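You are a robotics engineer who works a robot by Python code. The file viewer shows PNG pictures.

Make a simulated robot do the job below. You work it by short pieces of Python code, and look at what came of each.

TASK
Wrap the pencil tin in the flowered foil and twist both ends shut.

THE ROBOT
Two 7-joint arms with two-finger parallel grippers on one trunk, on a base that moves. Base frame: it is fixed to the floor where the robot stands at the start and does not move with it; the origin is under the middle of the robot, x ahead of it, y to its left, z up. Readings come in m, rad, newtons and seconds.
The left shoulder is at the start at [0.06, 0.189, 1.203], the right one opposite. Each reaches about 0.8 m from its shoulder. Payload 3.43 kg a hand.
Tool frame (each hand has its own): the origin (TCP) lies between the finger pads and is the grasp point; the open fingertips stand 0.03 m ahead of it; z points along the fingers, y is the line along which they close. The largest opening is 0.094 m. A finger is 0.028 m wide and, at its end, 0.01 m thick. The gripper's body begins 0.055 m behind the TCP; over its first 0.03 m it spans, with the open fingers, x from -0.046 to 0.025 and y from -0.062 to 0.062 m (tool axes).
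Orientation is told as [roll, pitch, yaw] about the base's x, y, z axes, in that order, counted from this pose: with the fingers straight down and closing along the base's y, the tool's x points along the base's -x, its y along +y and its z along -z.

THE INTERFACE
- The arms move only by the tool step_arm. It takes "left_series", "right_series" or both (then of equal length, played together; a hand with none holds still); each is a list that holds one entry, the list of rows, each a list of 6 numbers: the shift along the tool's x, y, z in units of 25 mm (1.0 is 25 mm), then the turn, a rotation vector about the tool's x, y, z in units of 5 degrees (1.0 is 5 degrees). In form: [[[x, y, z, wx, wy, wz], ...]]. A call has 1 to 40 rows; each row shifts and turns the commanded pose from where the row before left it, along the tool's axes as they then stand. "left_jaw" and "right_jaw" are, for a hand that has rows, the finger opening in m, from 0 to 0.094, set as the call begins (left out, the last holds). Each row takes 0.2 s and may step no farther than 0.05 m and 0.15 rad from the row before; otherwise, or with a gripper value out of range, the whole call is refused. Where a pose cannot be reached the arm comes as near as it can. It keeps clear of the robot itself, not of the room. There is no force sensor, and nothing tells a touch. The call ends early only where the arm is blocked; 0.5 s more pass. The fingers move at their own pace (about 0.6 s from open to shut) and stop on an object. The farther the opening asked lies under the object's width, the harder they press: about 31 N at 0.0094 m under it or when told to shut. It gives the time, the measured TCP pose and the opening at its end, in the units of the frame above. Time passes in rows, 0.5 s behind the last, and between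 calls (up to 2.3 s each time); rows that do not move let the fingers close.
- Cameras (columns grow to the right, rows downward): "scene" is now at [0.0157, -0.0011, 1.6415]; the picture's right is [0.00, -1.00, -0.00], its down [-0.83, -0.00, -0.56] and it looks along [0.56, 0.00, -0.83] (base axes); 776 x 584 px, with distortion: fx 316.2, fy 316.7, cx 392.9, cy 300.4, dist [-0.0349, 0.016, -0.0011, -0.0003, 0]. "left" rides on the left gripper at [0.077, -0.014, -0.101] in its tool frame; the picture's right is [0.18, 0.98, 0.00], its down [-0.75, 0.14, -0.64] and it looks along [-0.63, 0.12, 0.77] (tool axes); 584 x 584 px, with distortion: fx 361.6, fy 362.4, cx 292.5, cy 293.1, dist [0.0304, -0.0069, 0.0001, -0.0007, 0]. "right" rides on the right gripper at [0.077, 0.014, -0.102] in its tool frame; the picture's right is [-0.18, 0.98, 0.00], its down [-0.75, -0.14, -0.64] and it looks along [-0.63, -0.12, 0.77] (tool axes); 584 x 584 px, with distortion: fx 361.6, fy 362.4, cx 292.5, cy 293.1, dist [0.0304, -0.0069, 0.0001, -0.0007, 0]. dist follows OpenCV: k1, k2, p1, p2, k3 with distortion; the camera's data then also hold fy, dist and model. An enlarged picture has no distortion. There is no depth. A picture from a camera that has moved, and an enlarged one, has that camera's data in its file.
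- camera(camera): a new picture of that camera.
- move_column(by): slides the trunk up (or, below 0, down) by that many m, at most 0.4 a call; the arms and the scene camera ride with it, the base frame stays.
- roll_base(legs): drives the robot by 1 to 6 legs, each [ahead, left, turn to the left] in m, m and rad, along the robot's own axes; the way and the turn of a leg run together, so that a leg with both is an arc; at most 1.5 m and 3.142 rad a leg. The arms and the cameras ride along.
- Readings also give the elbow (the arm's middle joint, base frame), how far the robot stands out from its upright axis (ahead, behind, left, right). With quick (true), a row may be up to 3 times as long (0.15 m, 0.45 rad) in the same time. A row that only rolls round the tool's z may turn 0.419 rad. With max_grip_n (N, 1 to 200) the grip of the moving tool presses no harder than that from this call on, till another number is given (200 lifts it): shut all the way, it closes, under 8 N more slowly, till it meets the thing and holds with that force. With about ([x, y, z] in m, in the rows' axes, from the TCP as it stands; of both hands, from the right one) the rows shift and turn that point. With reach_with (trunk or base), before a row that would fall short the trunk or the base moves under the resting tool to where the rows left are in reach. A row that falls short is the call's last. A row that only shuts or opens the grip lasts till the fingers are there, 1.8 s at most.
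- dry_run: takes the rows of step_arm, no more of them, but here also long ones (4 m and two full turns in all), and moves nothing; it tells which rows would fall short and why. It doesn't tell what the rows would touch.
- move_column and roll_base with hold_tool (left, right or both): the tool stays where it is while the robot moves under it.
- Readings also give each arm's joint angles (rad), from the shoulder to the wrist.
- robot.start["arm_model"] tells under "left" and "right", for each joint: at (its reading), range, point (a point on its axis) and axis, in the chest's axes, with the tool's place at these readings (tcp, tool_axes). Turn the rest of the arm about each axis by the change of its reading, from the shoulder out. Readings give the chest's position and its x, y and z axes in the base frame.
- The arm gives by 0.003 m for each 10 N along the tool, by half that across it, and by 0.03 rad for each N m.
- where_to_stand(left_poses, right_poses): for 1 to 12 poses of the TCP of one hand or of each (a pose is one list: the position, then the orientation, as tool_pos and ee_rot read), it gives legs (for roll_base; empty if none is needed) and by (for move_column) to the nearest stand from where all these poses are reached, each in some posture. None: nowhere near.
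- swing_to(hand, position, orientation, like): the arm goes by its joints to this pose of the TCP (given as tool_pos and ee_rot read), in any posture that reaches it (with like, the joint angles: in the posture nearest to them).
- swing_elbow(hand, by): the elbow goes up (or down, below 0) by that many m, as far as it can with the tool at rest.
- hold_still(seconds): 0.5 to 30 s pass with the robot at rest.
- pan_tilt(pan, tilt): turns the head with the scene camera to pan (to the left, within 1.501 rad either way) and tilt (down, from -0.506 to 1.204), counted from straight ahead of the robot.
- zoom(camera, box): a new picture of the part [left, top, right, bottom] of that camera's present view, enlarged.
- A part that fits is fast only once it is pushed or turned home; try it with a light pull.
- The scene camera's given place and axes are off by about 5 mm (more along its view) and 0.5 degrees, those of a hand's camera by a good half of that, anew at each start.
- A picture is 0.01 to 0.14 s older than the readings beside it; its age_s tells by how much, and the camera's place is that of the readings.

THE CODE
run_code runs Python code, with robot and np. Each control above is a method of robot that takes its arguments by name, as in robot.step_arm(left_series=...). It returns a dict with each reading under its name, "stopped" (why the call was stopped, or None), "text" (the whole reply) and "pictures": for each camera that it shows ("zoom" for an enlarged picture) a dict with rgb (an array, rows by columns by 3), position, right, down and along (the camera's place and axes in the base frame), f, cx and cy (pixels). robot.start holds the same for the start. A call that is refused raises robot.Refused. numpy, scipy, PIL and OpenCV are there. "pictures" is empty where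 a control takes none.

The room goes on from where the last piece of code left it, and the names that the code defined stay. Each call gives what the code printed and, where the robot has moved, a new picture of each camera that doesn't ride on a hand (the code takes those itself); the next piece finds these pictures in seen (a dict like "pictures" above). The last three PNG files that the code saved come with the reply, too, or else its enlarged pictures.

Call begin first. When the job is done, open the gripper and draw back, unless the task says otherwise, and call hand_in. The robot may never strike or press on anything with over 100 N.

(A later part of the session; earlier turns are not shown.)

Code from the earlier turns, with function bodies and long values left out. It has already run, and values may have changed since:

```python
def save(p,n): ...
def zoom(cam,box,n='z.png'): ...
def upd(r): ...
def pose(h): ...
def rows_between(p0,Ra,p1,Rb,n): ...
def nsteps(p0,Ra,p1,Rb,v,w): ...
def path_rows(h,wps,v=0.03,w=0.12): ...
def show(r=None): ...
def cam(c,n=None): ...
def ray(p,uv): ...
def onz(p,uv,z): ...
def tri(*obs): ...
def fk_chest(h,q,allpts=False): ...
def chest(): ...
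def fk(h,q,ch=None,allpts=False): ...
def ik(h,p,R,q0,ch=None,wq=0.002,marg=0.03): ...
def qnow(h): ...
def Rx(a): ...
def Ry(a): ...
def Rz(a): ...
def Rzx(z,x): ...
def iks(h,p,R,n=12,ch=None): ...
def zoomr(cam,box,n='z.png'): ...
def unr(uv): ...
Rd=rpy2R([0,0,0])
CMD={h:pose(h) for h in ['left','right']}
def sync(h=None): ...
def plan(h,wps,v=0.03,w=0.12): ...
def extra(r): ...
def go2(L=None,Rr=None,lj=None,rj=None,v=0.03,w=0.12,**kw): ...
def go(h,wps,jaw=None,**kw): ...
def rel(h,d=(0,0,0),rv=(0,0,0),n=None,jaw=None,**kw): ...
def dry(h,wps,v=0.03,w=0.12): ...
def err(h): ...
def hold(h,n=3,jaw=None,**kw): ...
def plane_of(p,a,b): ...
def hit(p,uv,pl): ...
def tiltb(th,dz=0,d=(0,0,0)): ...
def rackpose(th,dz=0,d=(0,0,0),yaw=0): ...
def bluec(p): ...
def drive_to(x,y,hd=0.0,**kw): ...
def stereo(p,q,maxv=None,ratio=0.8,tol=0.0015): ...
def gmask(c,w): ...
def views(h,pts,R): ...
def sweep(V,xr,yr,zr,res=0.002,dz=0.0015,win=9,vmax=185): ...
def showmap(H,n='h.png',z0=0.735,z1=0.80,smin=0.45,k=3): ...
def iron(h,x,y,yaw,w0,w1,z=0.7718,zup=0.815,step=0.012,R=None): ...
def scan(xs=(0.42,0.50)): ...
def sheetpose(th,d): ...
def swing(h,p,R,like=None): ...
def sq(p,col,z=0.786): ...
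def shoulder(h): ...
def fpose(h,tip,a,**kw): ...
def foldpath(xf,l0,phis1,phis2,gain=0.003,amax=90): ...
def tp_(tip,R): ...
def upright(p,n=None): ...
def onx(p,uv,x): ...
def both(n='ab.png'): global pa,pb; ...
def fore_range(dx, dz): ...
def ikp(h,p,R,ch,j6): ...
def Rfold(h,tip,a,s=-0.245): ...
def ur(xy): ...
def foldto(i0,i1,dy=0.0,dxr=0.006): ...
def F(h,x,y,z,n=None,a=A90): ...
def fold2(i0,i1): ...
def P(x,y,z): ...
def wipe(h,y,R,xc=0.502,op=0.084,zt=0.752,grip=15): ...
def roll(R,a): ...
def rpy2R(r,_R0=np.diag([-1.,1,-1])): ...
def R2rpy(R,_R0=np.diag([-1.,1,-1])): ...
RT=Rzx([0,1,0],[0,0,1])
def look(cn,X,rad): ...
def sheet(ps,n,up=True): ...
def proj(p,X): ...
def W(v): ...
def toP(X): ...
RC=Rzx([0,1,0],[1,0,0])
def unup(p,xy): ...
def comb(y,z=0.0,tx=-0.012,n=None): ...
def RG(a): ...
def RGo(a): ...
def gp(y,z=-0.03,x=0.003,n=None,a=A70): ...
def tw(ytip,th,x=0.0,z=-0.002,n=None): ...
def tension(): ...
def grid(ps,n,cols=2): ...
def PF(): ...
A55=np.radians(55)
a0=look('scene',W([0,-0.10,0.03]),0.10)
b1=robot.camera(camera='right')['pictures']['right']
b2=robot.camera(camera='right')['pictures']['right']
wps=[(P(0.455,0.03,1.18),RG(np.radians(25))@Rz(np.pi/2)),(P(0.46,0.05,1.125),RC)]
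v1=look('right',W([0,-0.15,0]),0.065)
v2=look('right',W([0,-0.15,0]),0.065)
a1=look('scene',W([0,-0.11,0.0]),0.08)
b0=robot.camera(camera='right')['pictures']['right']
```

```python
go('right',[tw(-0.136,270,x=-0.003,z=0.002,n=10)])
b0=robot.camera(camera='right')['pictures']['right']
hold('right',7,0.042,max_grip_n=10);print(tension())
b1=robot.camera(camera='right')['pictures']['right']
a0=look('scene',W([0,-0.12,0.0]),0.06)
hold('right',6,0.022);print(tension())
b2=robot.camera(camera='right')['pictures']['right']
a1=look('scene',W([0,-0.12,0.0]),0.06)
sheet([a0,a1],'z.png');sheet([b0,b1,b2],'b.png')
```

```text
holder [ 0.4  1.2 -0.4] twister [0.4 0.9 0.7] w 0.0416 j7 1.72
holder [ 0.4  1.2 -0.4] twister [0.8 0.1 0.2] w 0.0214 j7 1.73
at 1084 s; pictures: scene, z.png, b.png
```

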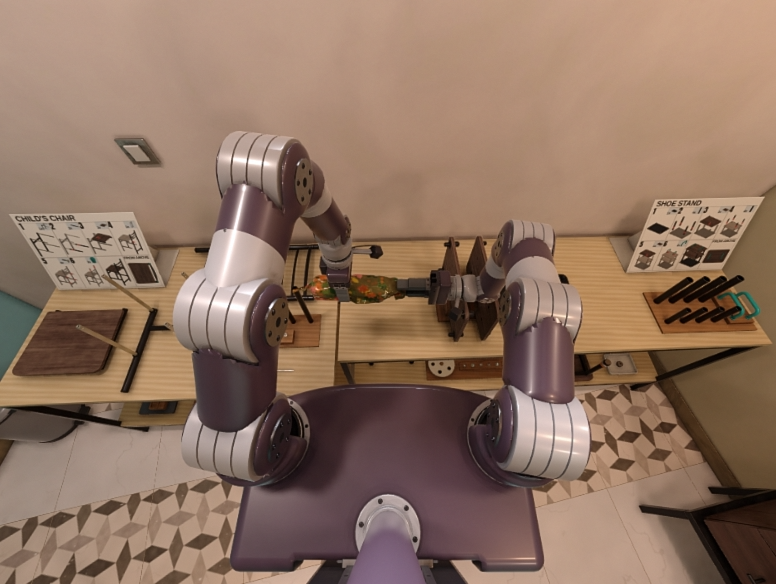

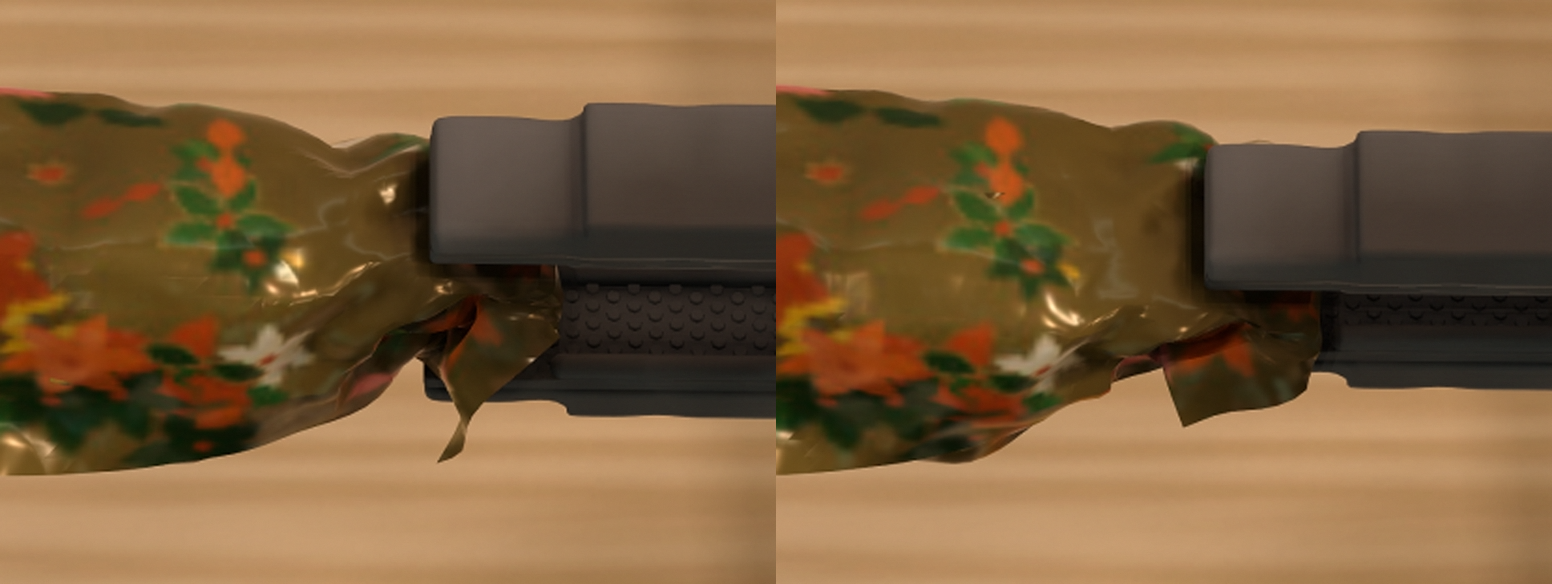

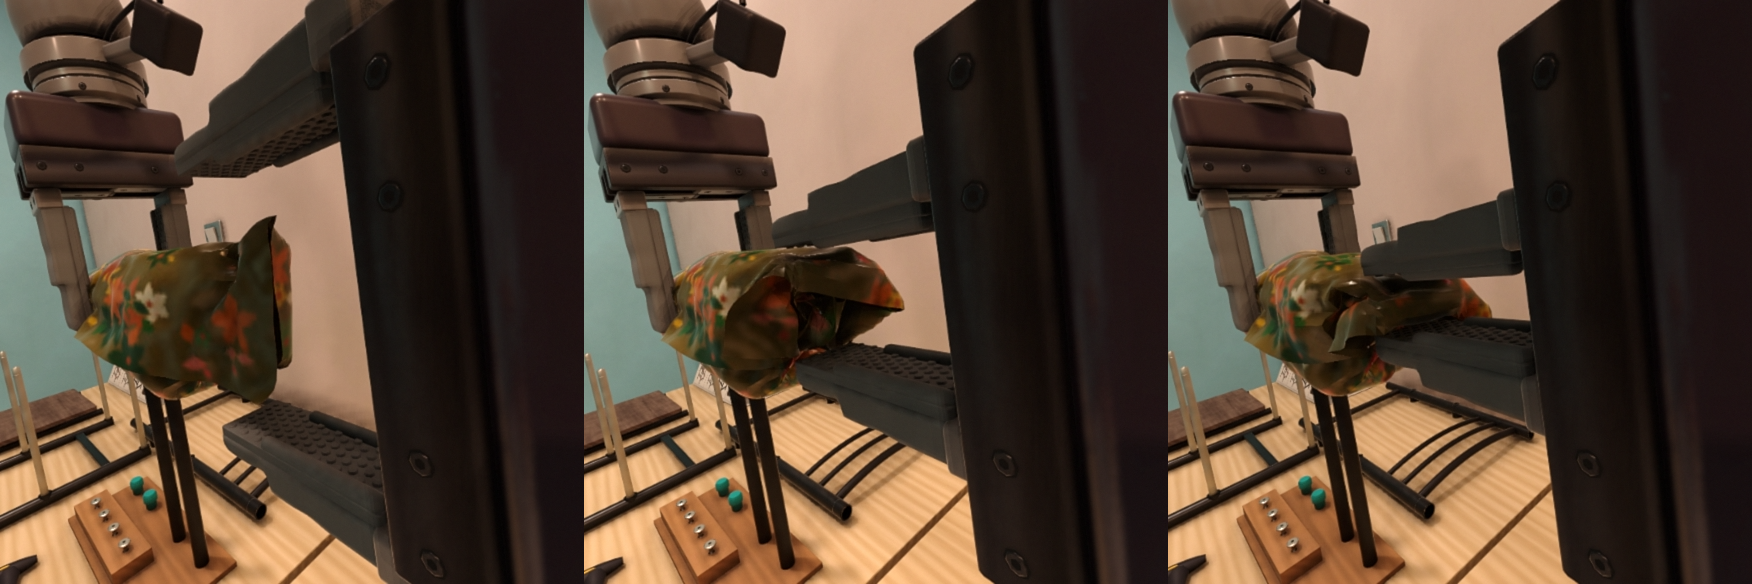

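```python
hold('right',4,0.09)
go('right',[tw(-0.128,180,x=-0.004,z=0.0,n=12)])
b0=robot.camera(camera='right')['pictures']['right']
hold('right',8,0.04);print(tension())
go('right',[tw(-0.134,180,x=-0.002,z=0.0,n=6)],0.02);print(tension())
b1=robot.camera(camera='right')['pictures']['right']
a0=look('scene',W([0,-0.12,0.0]),0.06)
hold('right',4,0.07)
go('right',[tw(-0.19,180,n=6)])
a1=look('scene',W([0,-0.12,0.0]),0.06)
v1=look('right',W([0,-0.145,0]),0.05)
go('right',[tw(-0.19,270)],w=0.3)
v2=look('right',W([0,-0.145,0]),0.05)
sheet([a0,a1],'z.png');grid([b0,b1,v1,v2],'b.png')
```

```text
holder [ 0.4  1.2 -0.4] twister [0.4 1.4 0.9] w 0.0391 j7 0.16
holder [ 0.4  1.1 -0.4] twister [ 0.1  2.7 -0.1] w 0.0192 j7 0.16
at 1099 s; pictures: scene, z.png, b.png
```

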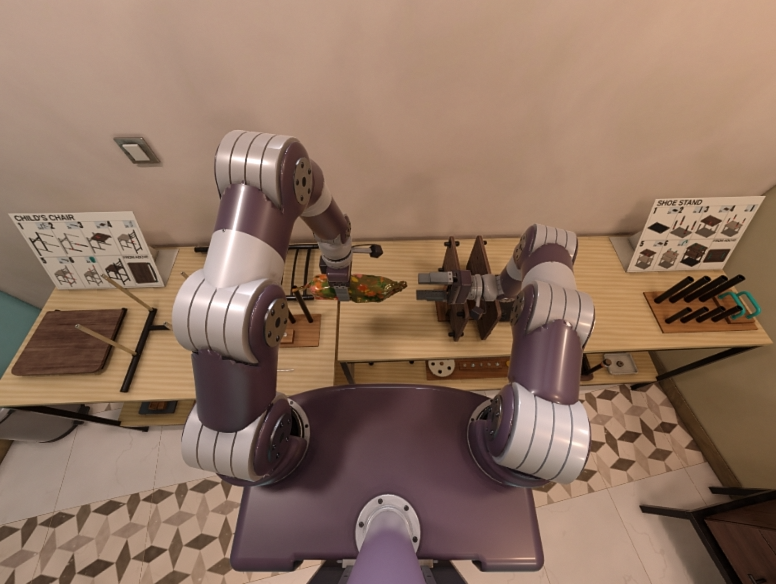

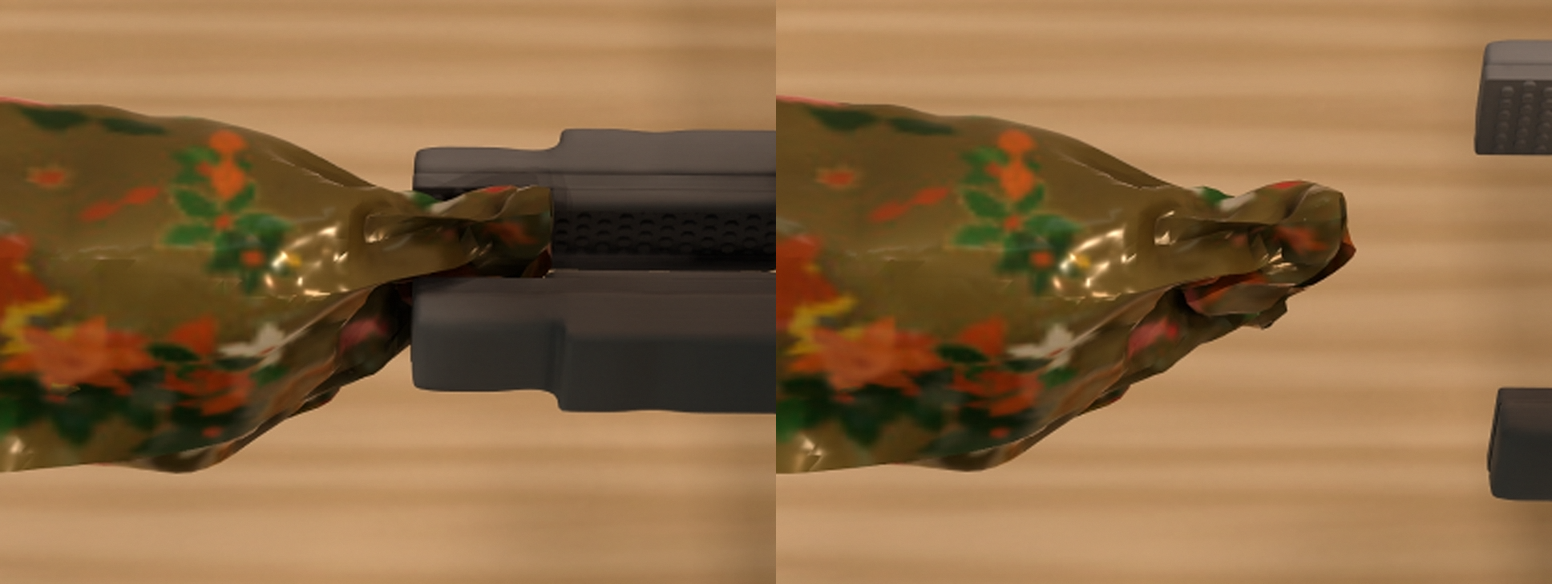

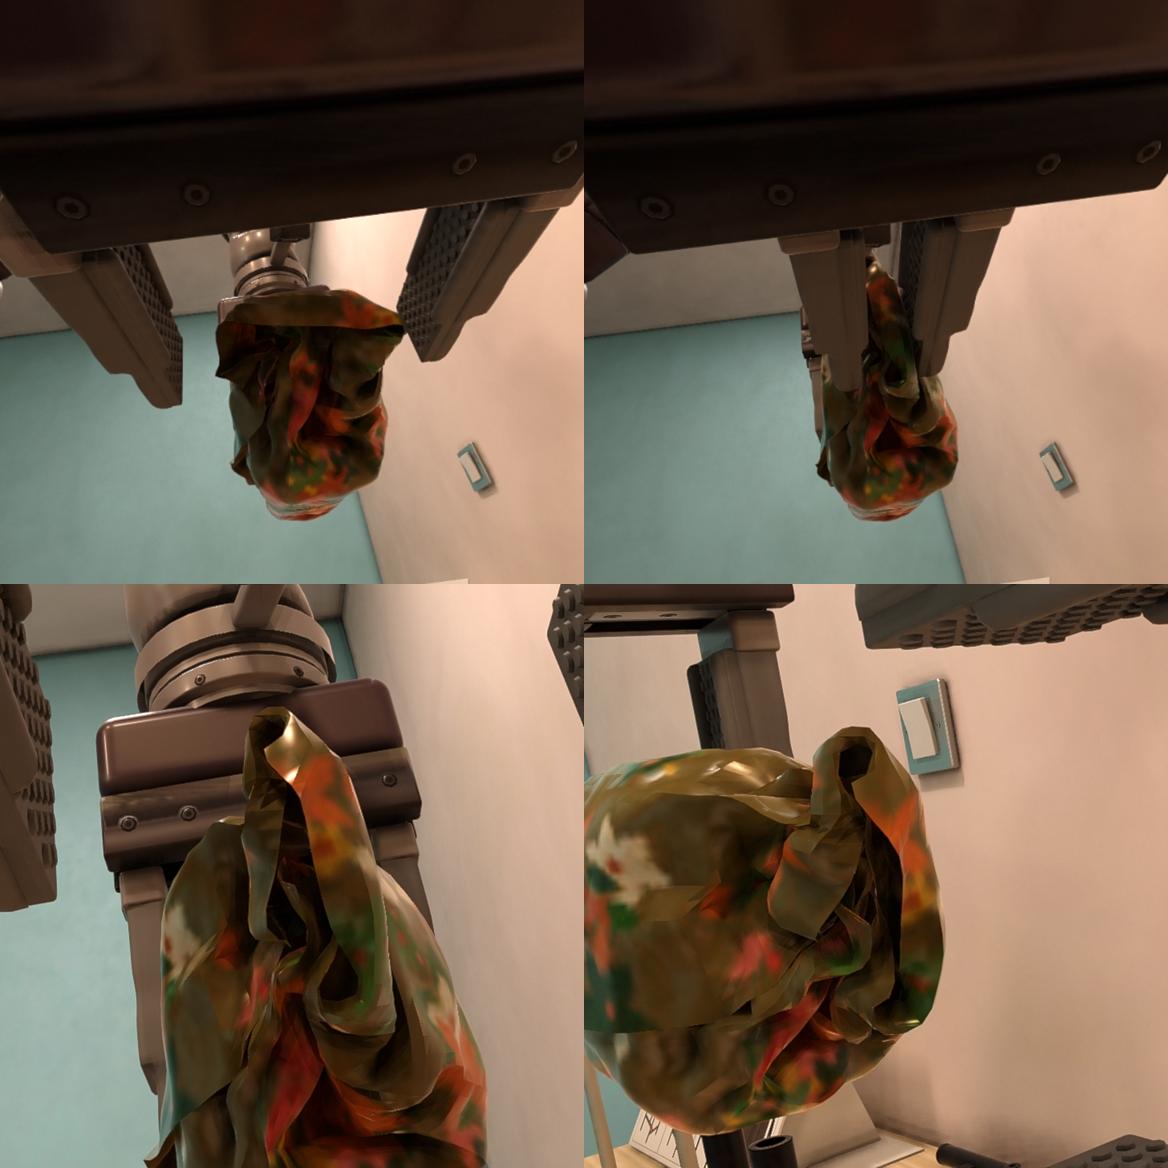

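```python
for nm,a,b in [('top',(270,125),(272,146)),('inner',(300,335),(262,350)),('low lobe',(345,450),(318,447))]:
    X,e=tri((v1,unup(v1,a)),(v2,unup(v2,b)));print(nm,toP(X).round(3),e)
go('right',[tw(-0.19,332,z=0.002)],0.07,w=0.3)
go('right',[tw(-0.133,332,z=0.002,n=8)])
hold('right',10,0.0,max_grip_n=15);print(tension())
ims=[look('scene',W([0,-0.11,0.0]),0.06)]
for th_,f_ in [(60,0.002),(120,0.007),(180,0.013)]:
    r=go('right',[tw(-0.133+f_,332-th_,z=0.002*(1-th_/180),n=10)]);print(th_,tension())
    ims.append(look('scene',W([0,-0.11,0.0]),0.06))
    if r['bad']:break
grid(ims,'z.png');sheet([look('right',W([0,-0.11,0]),0.05)],'b.png')
```

```text
top [-0.001 -0.155  0.025] [0.0027, 0.0027]
inner [-0.002 -0.14  -0.008] [0.0032, 0.0032]
low lobe [ 0.003 -0.141 -0.027] [0.0016, 0.0016]
holder [-0.2  1.6  0.3] twister [1.7 2.  1.5] w 0.0058 j7 2.81
60 holder [-0.2  1.6  0.3] twister [-0.2  0.5 -1.1] w 0.0054 j7 1.76
120 holder [1.1 1.  0.3] twister [0.5 1.9 1.1] w 0.0054 j7 0.72
180 holder [-0.5  1.5  0.8] twister [-0.5  1.9 -1.6] w 0.0054 j7 -0.30
at 1116 s; pictures: scene, z.png, b.png
```

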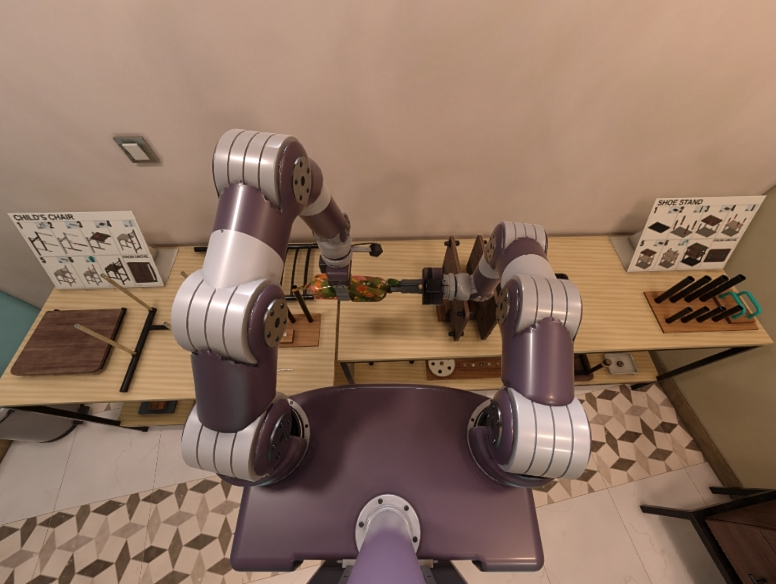

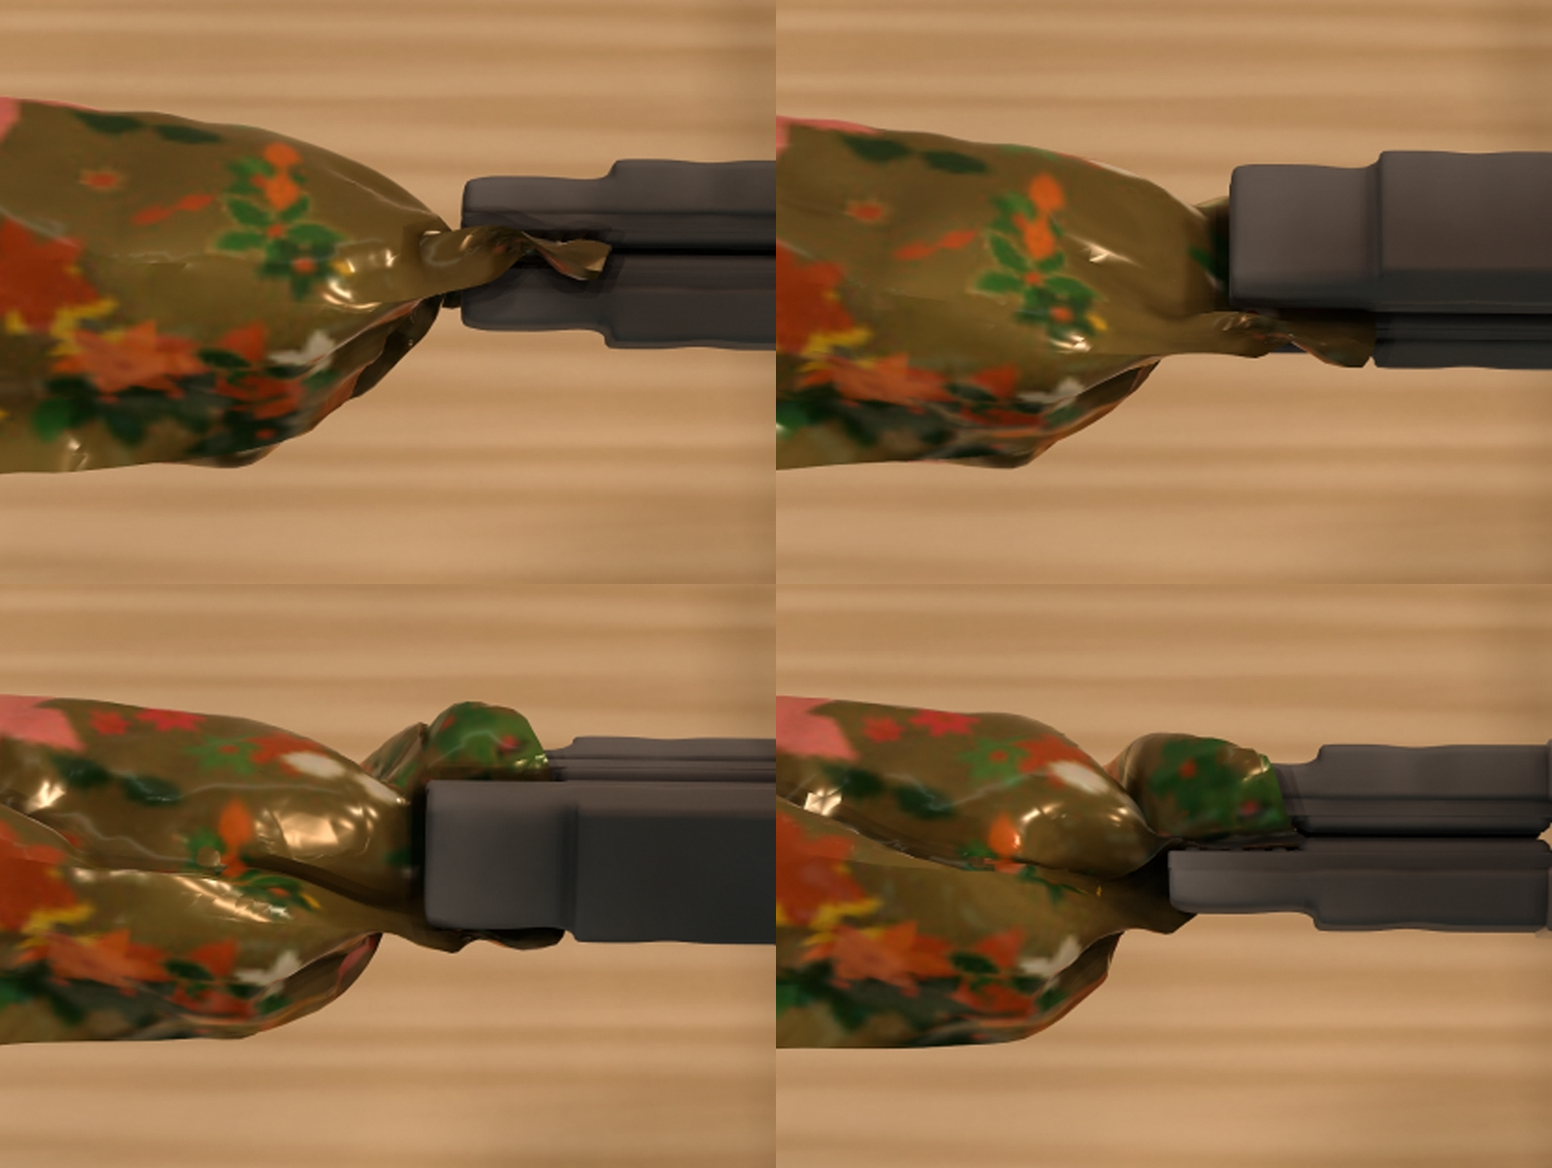

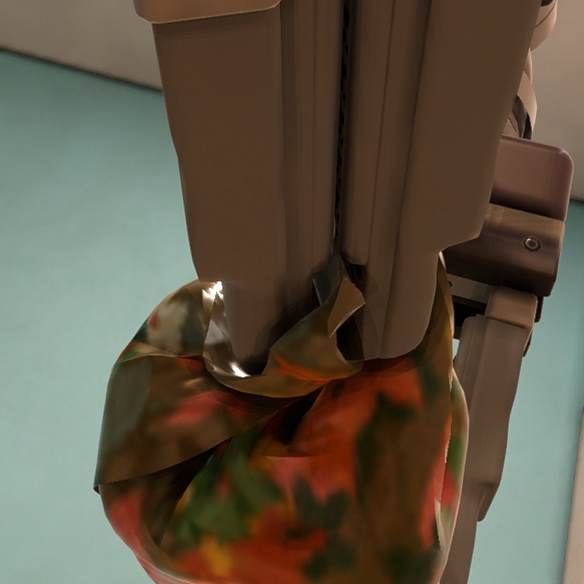

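```python
ims=[]
for th_,f_ in [(220,0.016),(260,0.019),(300,0.022),(332,0.024)]:
    r=go('right',[tw(-0.133+f_,332-th_,z=0.0,n=8)]);print(th_,tension())
    ims.append(look('scene',W([0,-0.09,0.0]),0.06))
    if r['bad']:break
grid(ims,'z.png');sheet([look('right',W([0,-0.10,0]),0.05)],'b.png')
```

```text
220 holder [-0.3  1.4  0.7] twister [ 0.1  1.4 -0.5] w 0.0053 j7 -0.99
260 holder [-0.4  1.6  0.7] twister [ 0.9  2.5 -0.3] w 0.0052 j7 -1.67
300 holder [-0.4  1.7  0.6] twister [ 2.3  1.5 -0.9] w 0.0052 j7 -2.35
332 holder [-0.2  1.8  0.6] twister [ 1.5  1.  -0.6] w 0.0052 j7 -2.90
at 1125 s; pictures: scene, z.png, b.png
```

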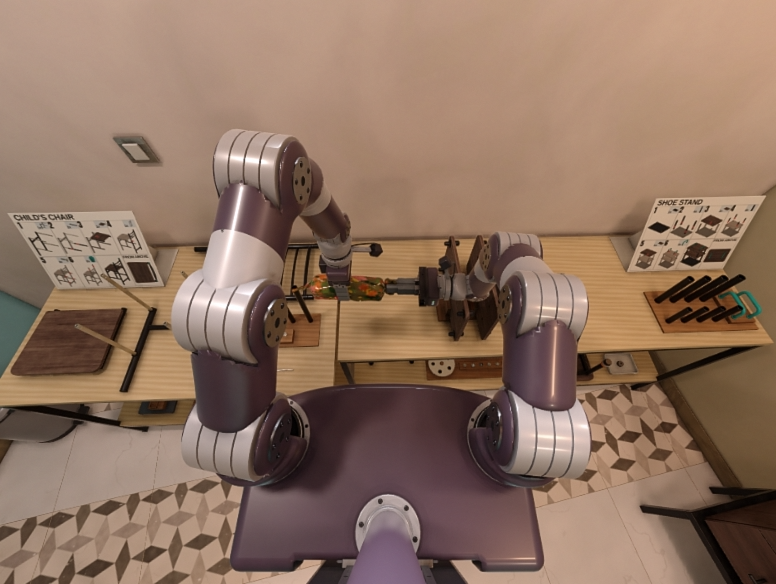

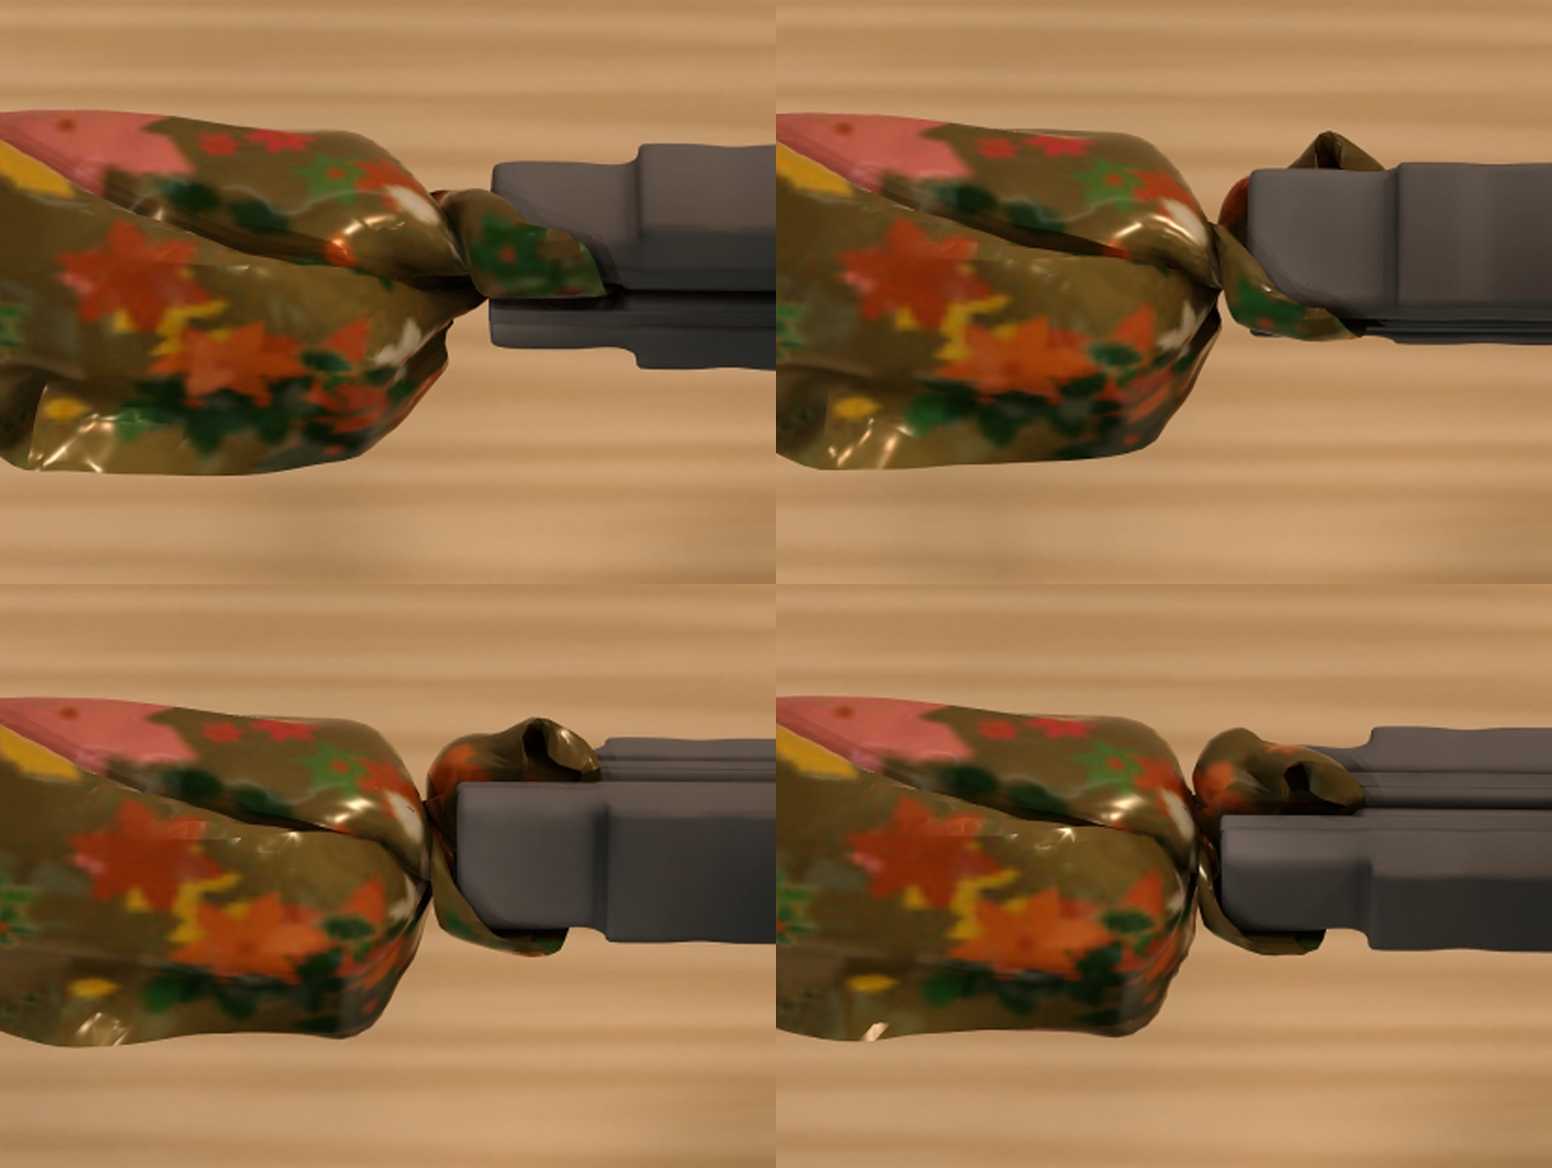

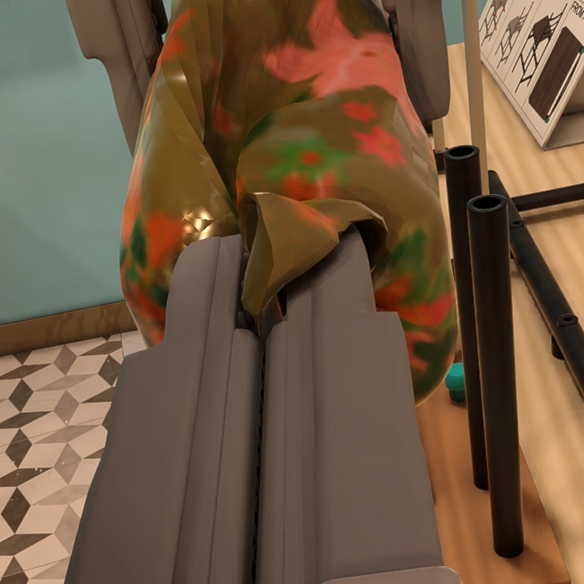

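```python
hold('right',5,0.011)
go('right',[tw(-0.16,0,z=0.0,n=12),tw(-0.19,0,z=0.0,n=4)]);print(tension())
a1=look('scene',W([0,-0.09,0.0]),0.06)
vs=[]
for th_ in (0,90,180,270):
    go('right',[tw(-0.19,th_,z=0.0)],0.094,w=0.3)
    vs.append(look('right',W([0,-0.105,0]),0.045))
sheet([a1],'z.png');grid(vs,'b.png');show()
```

```text
holder [-0.3  1.5  0.4] twister [ 0.5  2.1 -1.9] w 0.0103 j7 -2.85
t 1136.5 stopped None
  left [0.4596, 0.3313, 1.1285] [0.004, -0.005, 1.571] w 0.0564 q [-0.18, 0.714, 0.237, 1.78, -0.003, 0.414, 1.756]
  right [0.4593, 0.1136, 1.1093] [1.575, 0.007, 0.001] w 0.0937 q [0.291, 1.407, 0.213, 1.314, -1.855, -1.632, 1.775]
at 1136 s; pictures: scene, z.png, b.png
```

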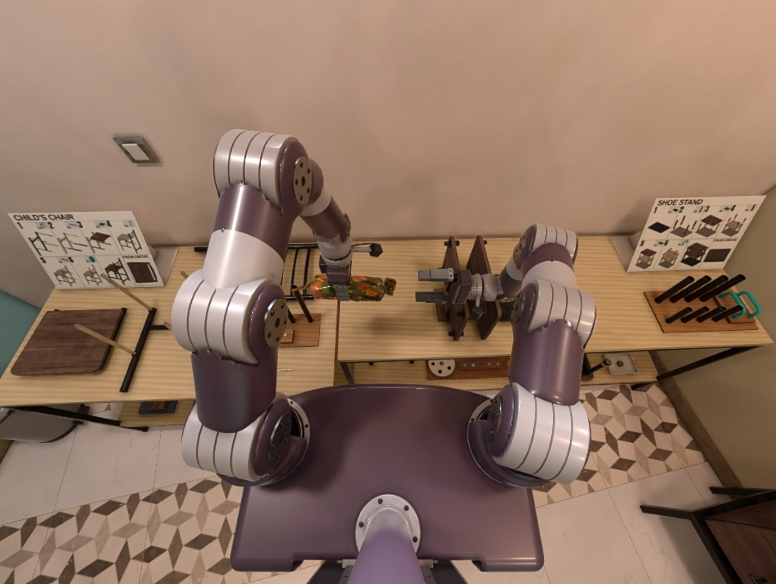

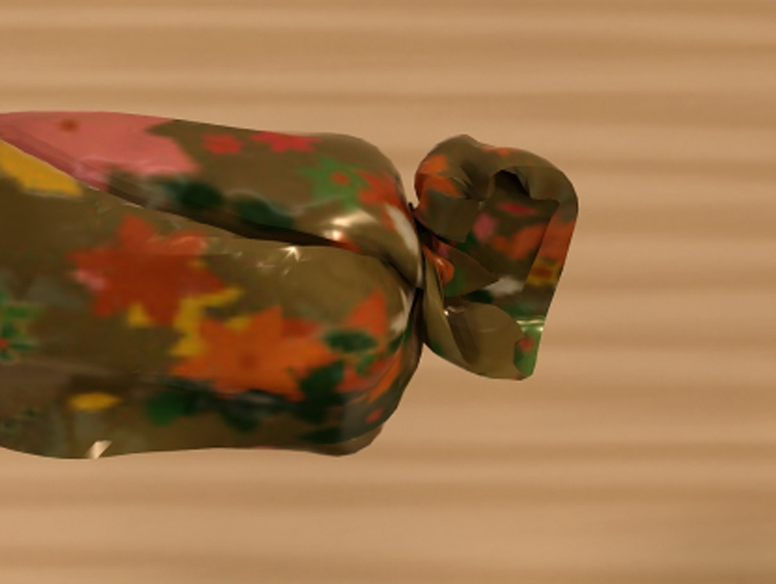

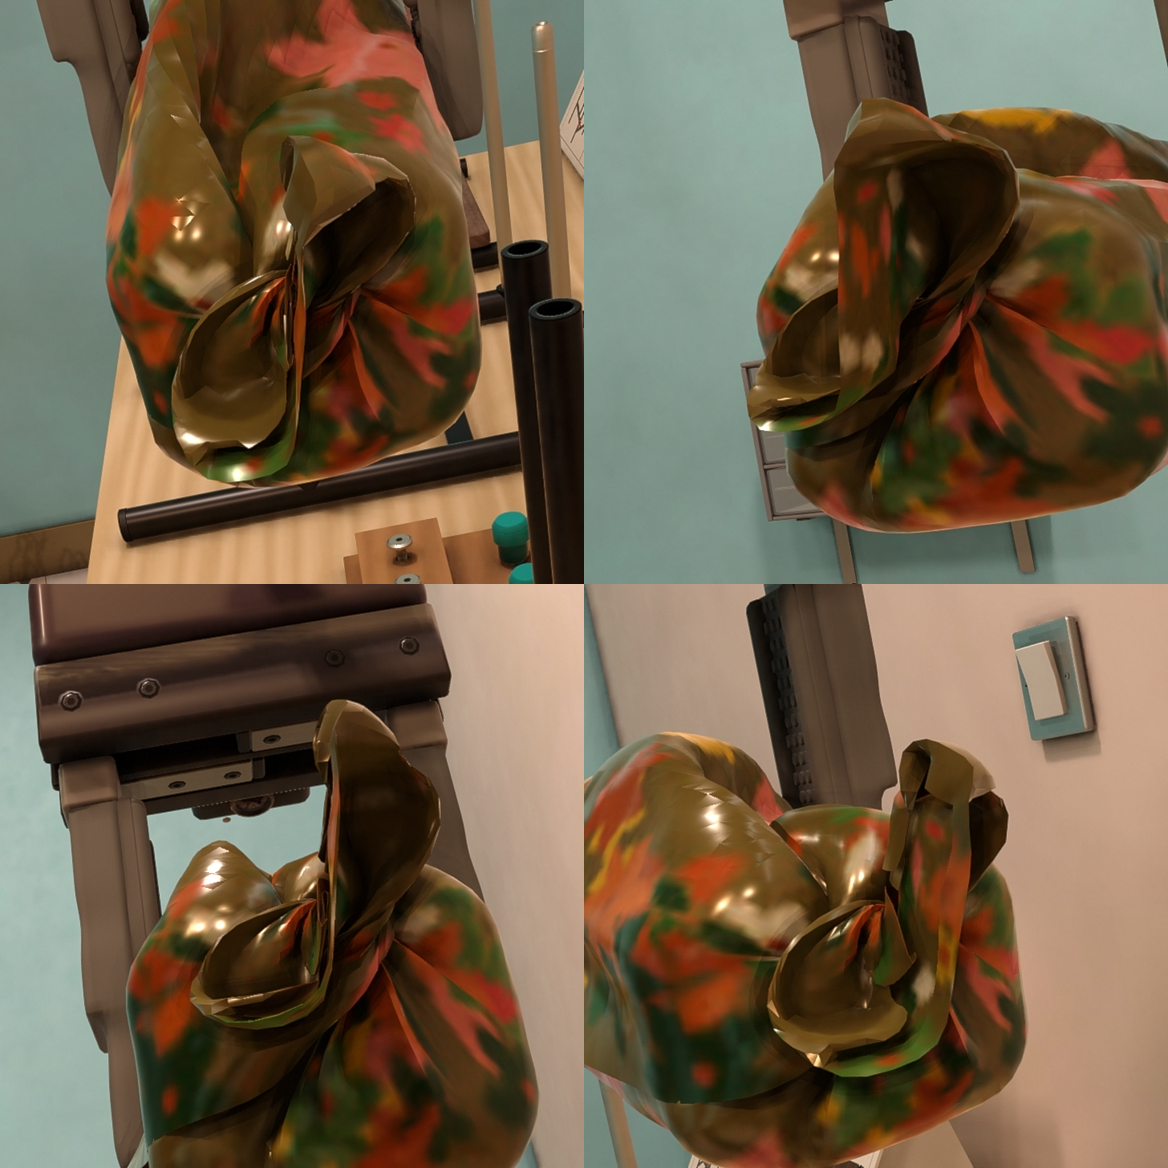

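```python
pts=[]
for nm,obs in [('rim top',[(0,(298,250)),(1,(254,165)),(2,(328,180))]),('rim low',[(0,(301,425)),(1,(256,380)),(2,(333,372))])]:
    X,e=tri(*[(vs[i],unup(vs[i],uv)) for i,uv in obs]);print(nm,toP(X).round(4),e);pts.append(toP(X))
d_=pts[0]-pts[1];print(np.degrees(np.arctan2(d_[0],d_[2])))
go('right',[tw(-0.19,190,z=0.0)],0.014,w=0.3)
go('right',[tw(-0.145,190,z=0.0,n=8)])
b0=look('right',W([0,-0.125,0]),0.045)
a1=look('scene',W([0,-0.12,0.0]),0.05)
sheet([a1],'z.png');sheet([b0],'b.png')
```

```text
rim top [ 0.0054 -0.1227  0.0127] [0.0023, 0.0049, 0.0047]
rim low [ 0.     -0.1207 -0.015 ] [0.0015, 0.0031, 0.0042]
10.929200858715268
at 1140 s; pictures: scene, z.png, b.png
```

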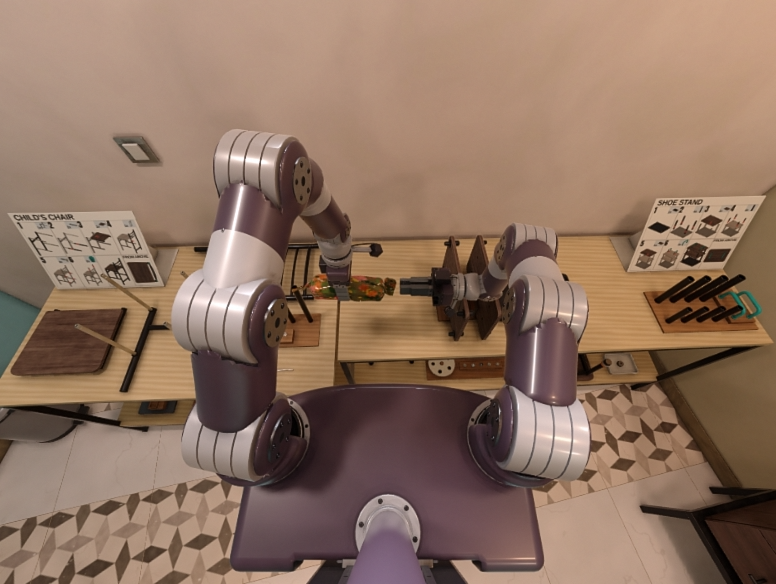

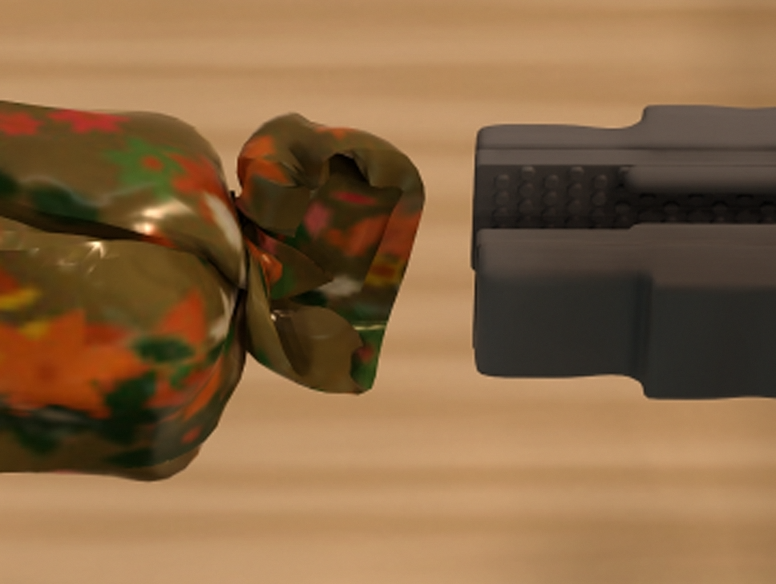

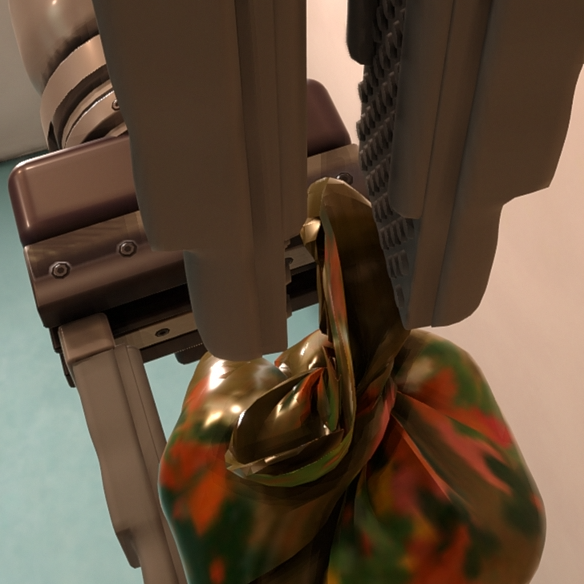

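```python
go('right',[tw(-0.111,190,x=0.001,z=0.0,n=12)]);print(tension())
ims=[look('scene',W([0,-0.10,0.0]),0.05)]
hold('right',8,0.0,max_grip_n=15);print(tension())
for th_,f_ in [(40,0.002),(75,0.004),(105,0.005)]:
    r=go('right',[tw(-0.111+f_,190-th_,z=0.0,n=8)]);print(th_,tension())
    ims.append(look('scene',W([0,-0.10,0.0]),0.05))
    el=pose('left')[0]-CMD['left'][0]
    if r['bad'] or np.linalg.norm(el)>0.004:break
TH_END=190-th_
grid(ims,'z.png');sheet([look('right',W([0,-0.10,0]),0.05)],'b.png')
```

```text
holder [-0.3  1.8  0.4] twister [0.5 2.5 0.3] w 0.0136 j7 0.36
holder [-0.3  1.7  0.4] twister [0.2 2.6 0.5] w 0.0021 j7 0.35
40 holder [-0.2  1.9  0.5] twister [1.1 2.3 0. ] w 0.0021 j7 -0.33
75 holder [-0.2  2.   0.6] twister [0.5 3.1 0. ] w 0.0020 j7 -0.92
105 holder [-0.4  2.5 -0.5] twister [ 0.7  2.6 -0.9] w 0.0020 j7 -1.43
at 1151 s; pictures: scene, z.png, b.png
```

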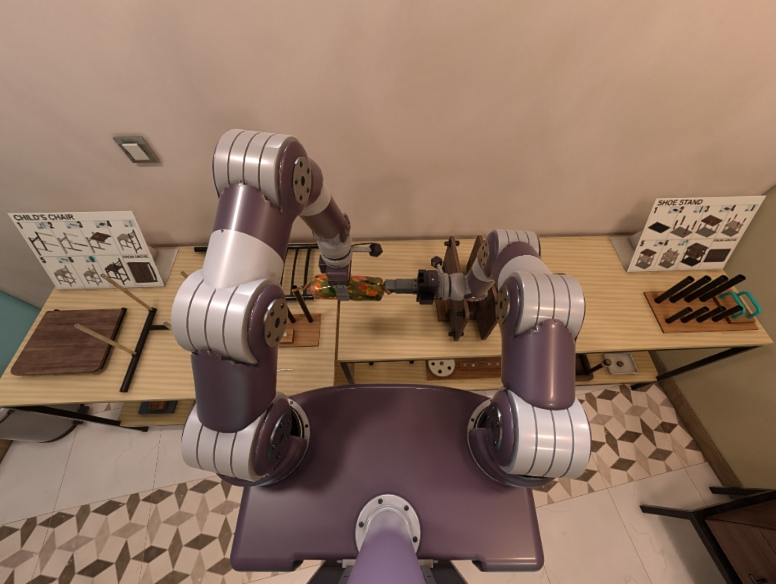

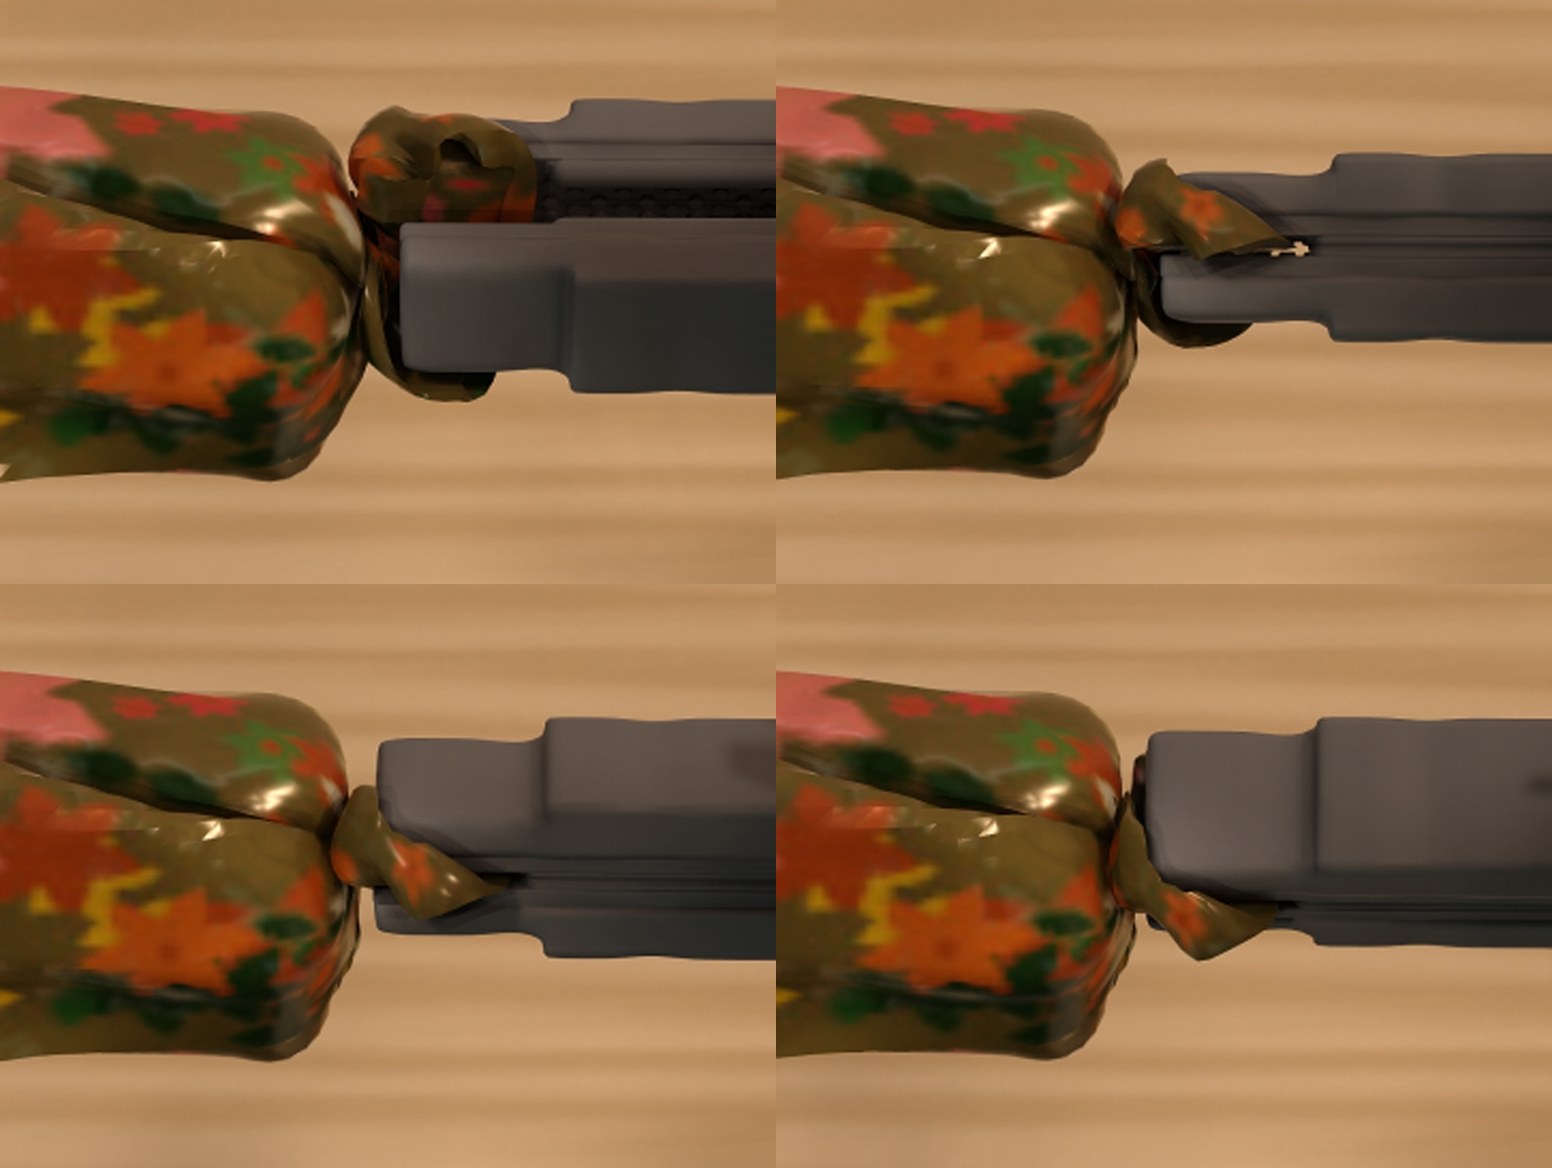

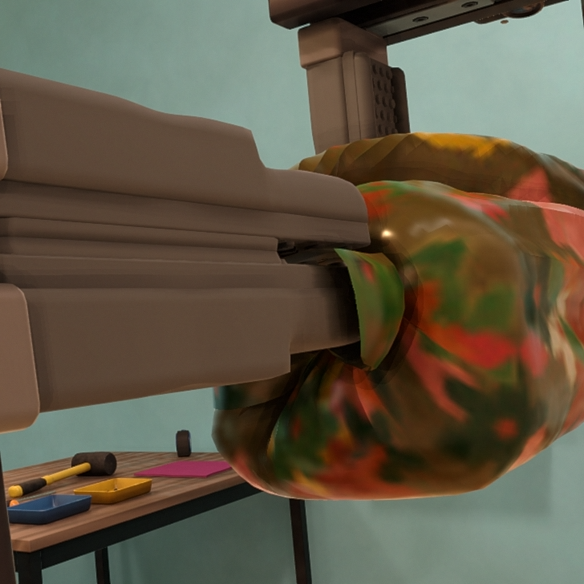

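```python
hold('right',5,0.010)
go('right',[tw(-0.16,TH_END,z=0.0,n=12),tw(-0.19,TH_END,z=0.0,n=4)]);print(tension())
a1=look('scene',W([0,-0.09,0.0]),0.06)
vs=[]
for th_ in (0,90,180):
    go('right',[tw(-0.19,th_,z=0.0)],0.094,w=0.3)
    vs.append(look('right',W([0,-0.105,0]),0.045))
go('right',[tw(-0.27,180,z=0.0)])
sheet([a1],'z.png');sheet(vs,'b.png')
# crosswise views
go('right',[(P(0.45,0.0,1.12),RC)])
go('left',[(P(0.45,0.34,1.128),Rd)])
c1=look('right',W([0,0,0]),0.17)
go('left',[(P(0.45,0.34,1.15),Rx(-0.5)@Rd)])
c2=look('right',W([0,0,0]),0.17)
sheet([c1,c2],'c.png');show()
```

```text
holder [-0.2  1.3  0.3] twister [ 0.5  2.8 -0.8] w 0.0099 j7 -1.38
t 1169.7 stopped None
  left [0.4499, 0.342, 1.151] [-0.497, 0.005, -0.004] w 0.0562 q [0.099, 0.602, 0.419, 1.728, 0.887, 0.656, -0.888]
  right [0.4499, 0.0027, 1.1181] [-1.575, -0.004, 3.14] w 0.094 q [0.539, 1.302, 0.52, 0.908, -2.072, -1.782, -1.208]
at 1170 s; pictures: scene, z.png, b.png, c.png
```

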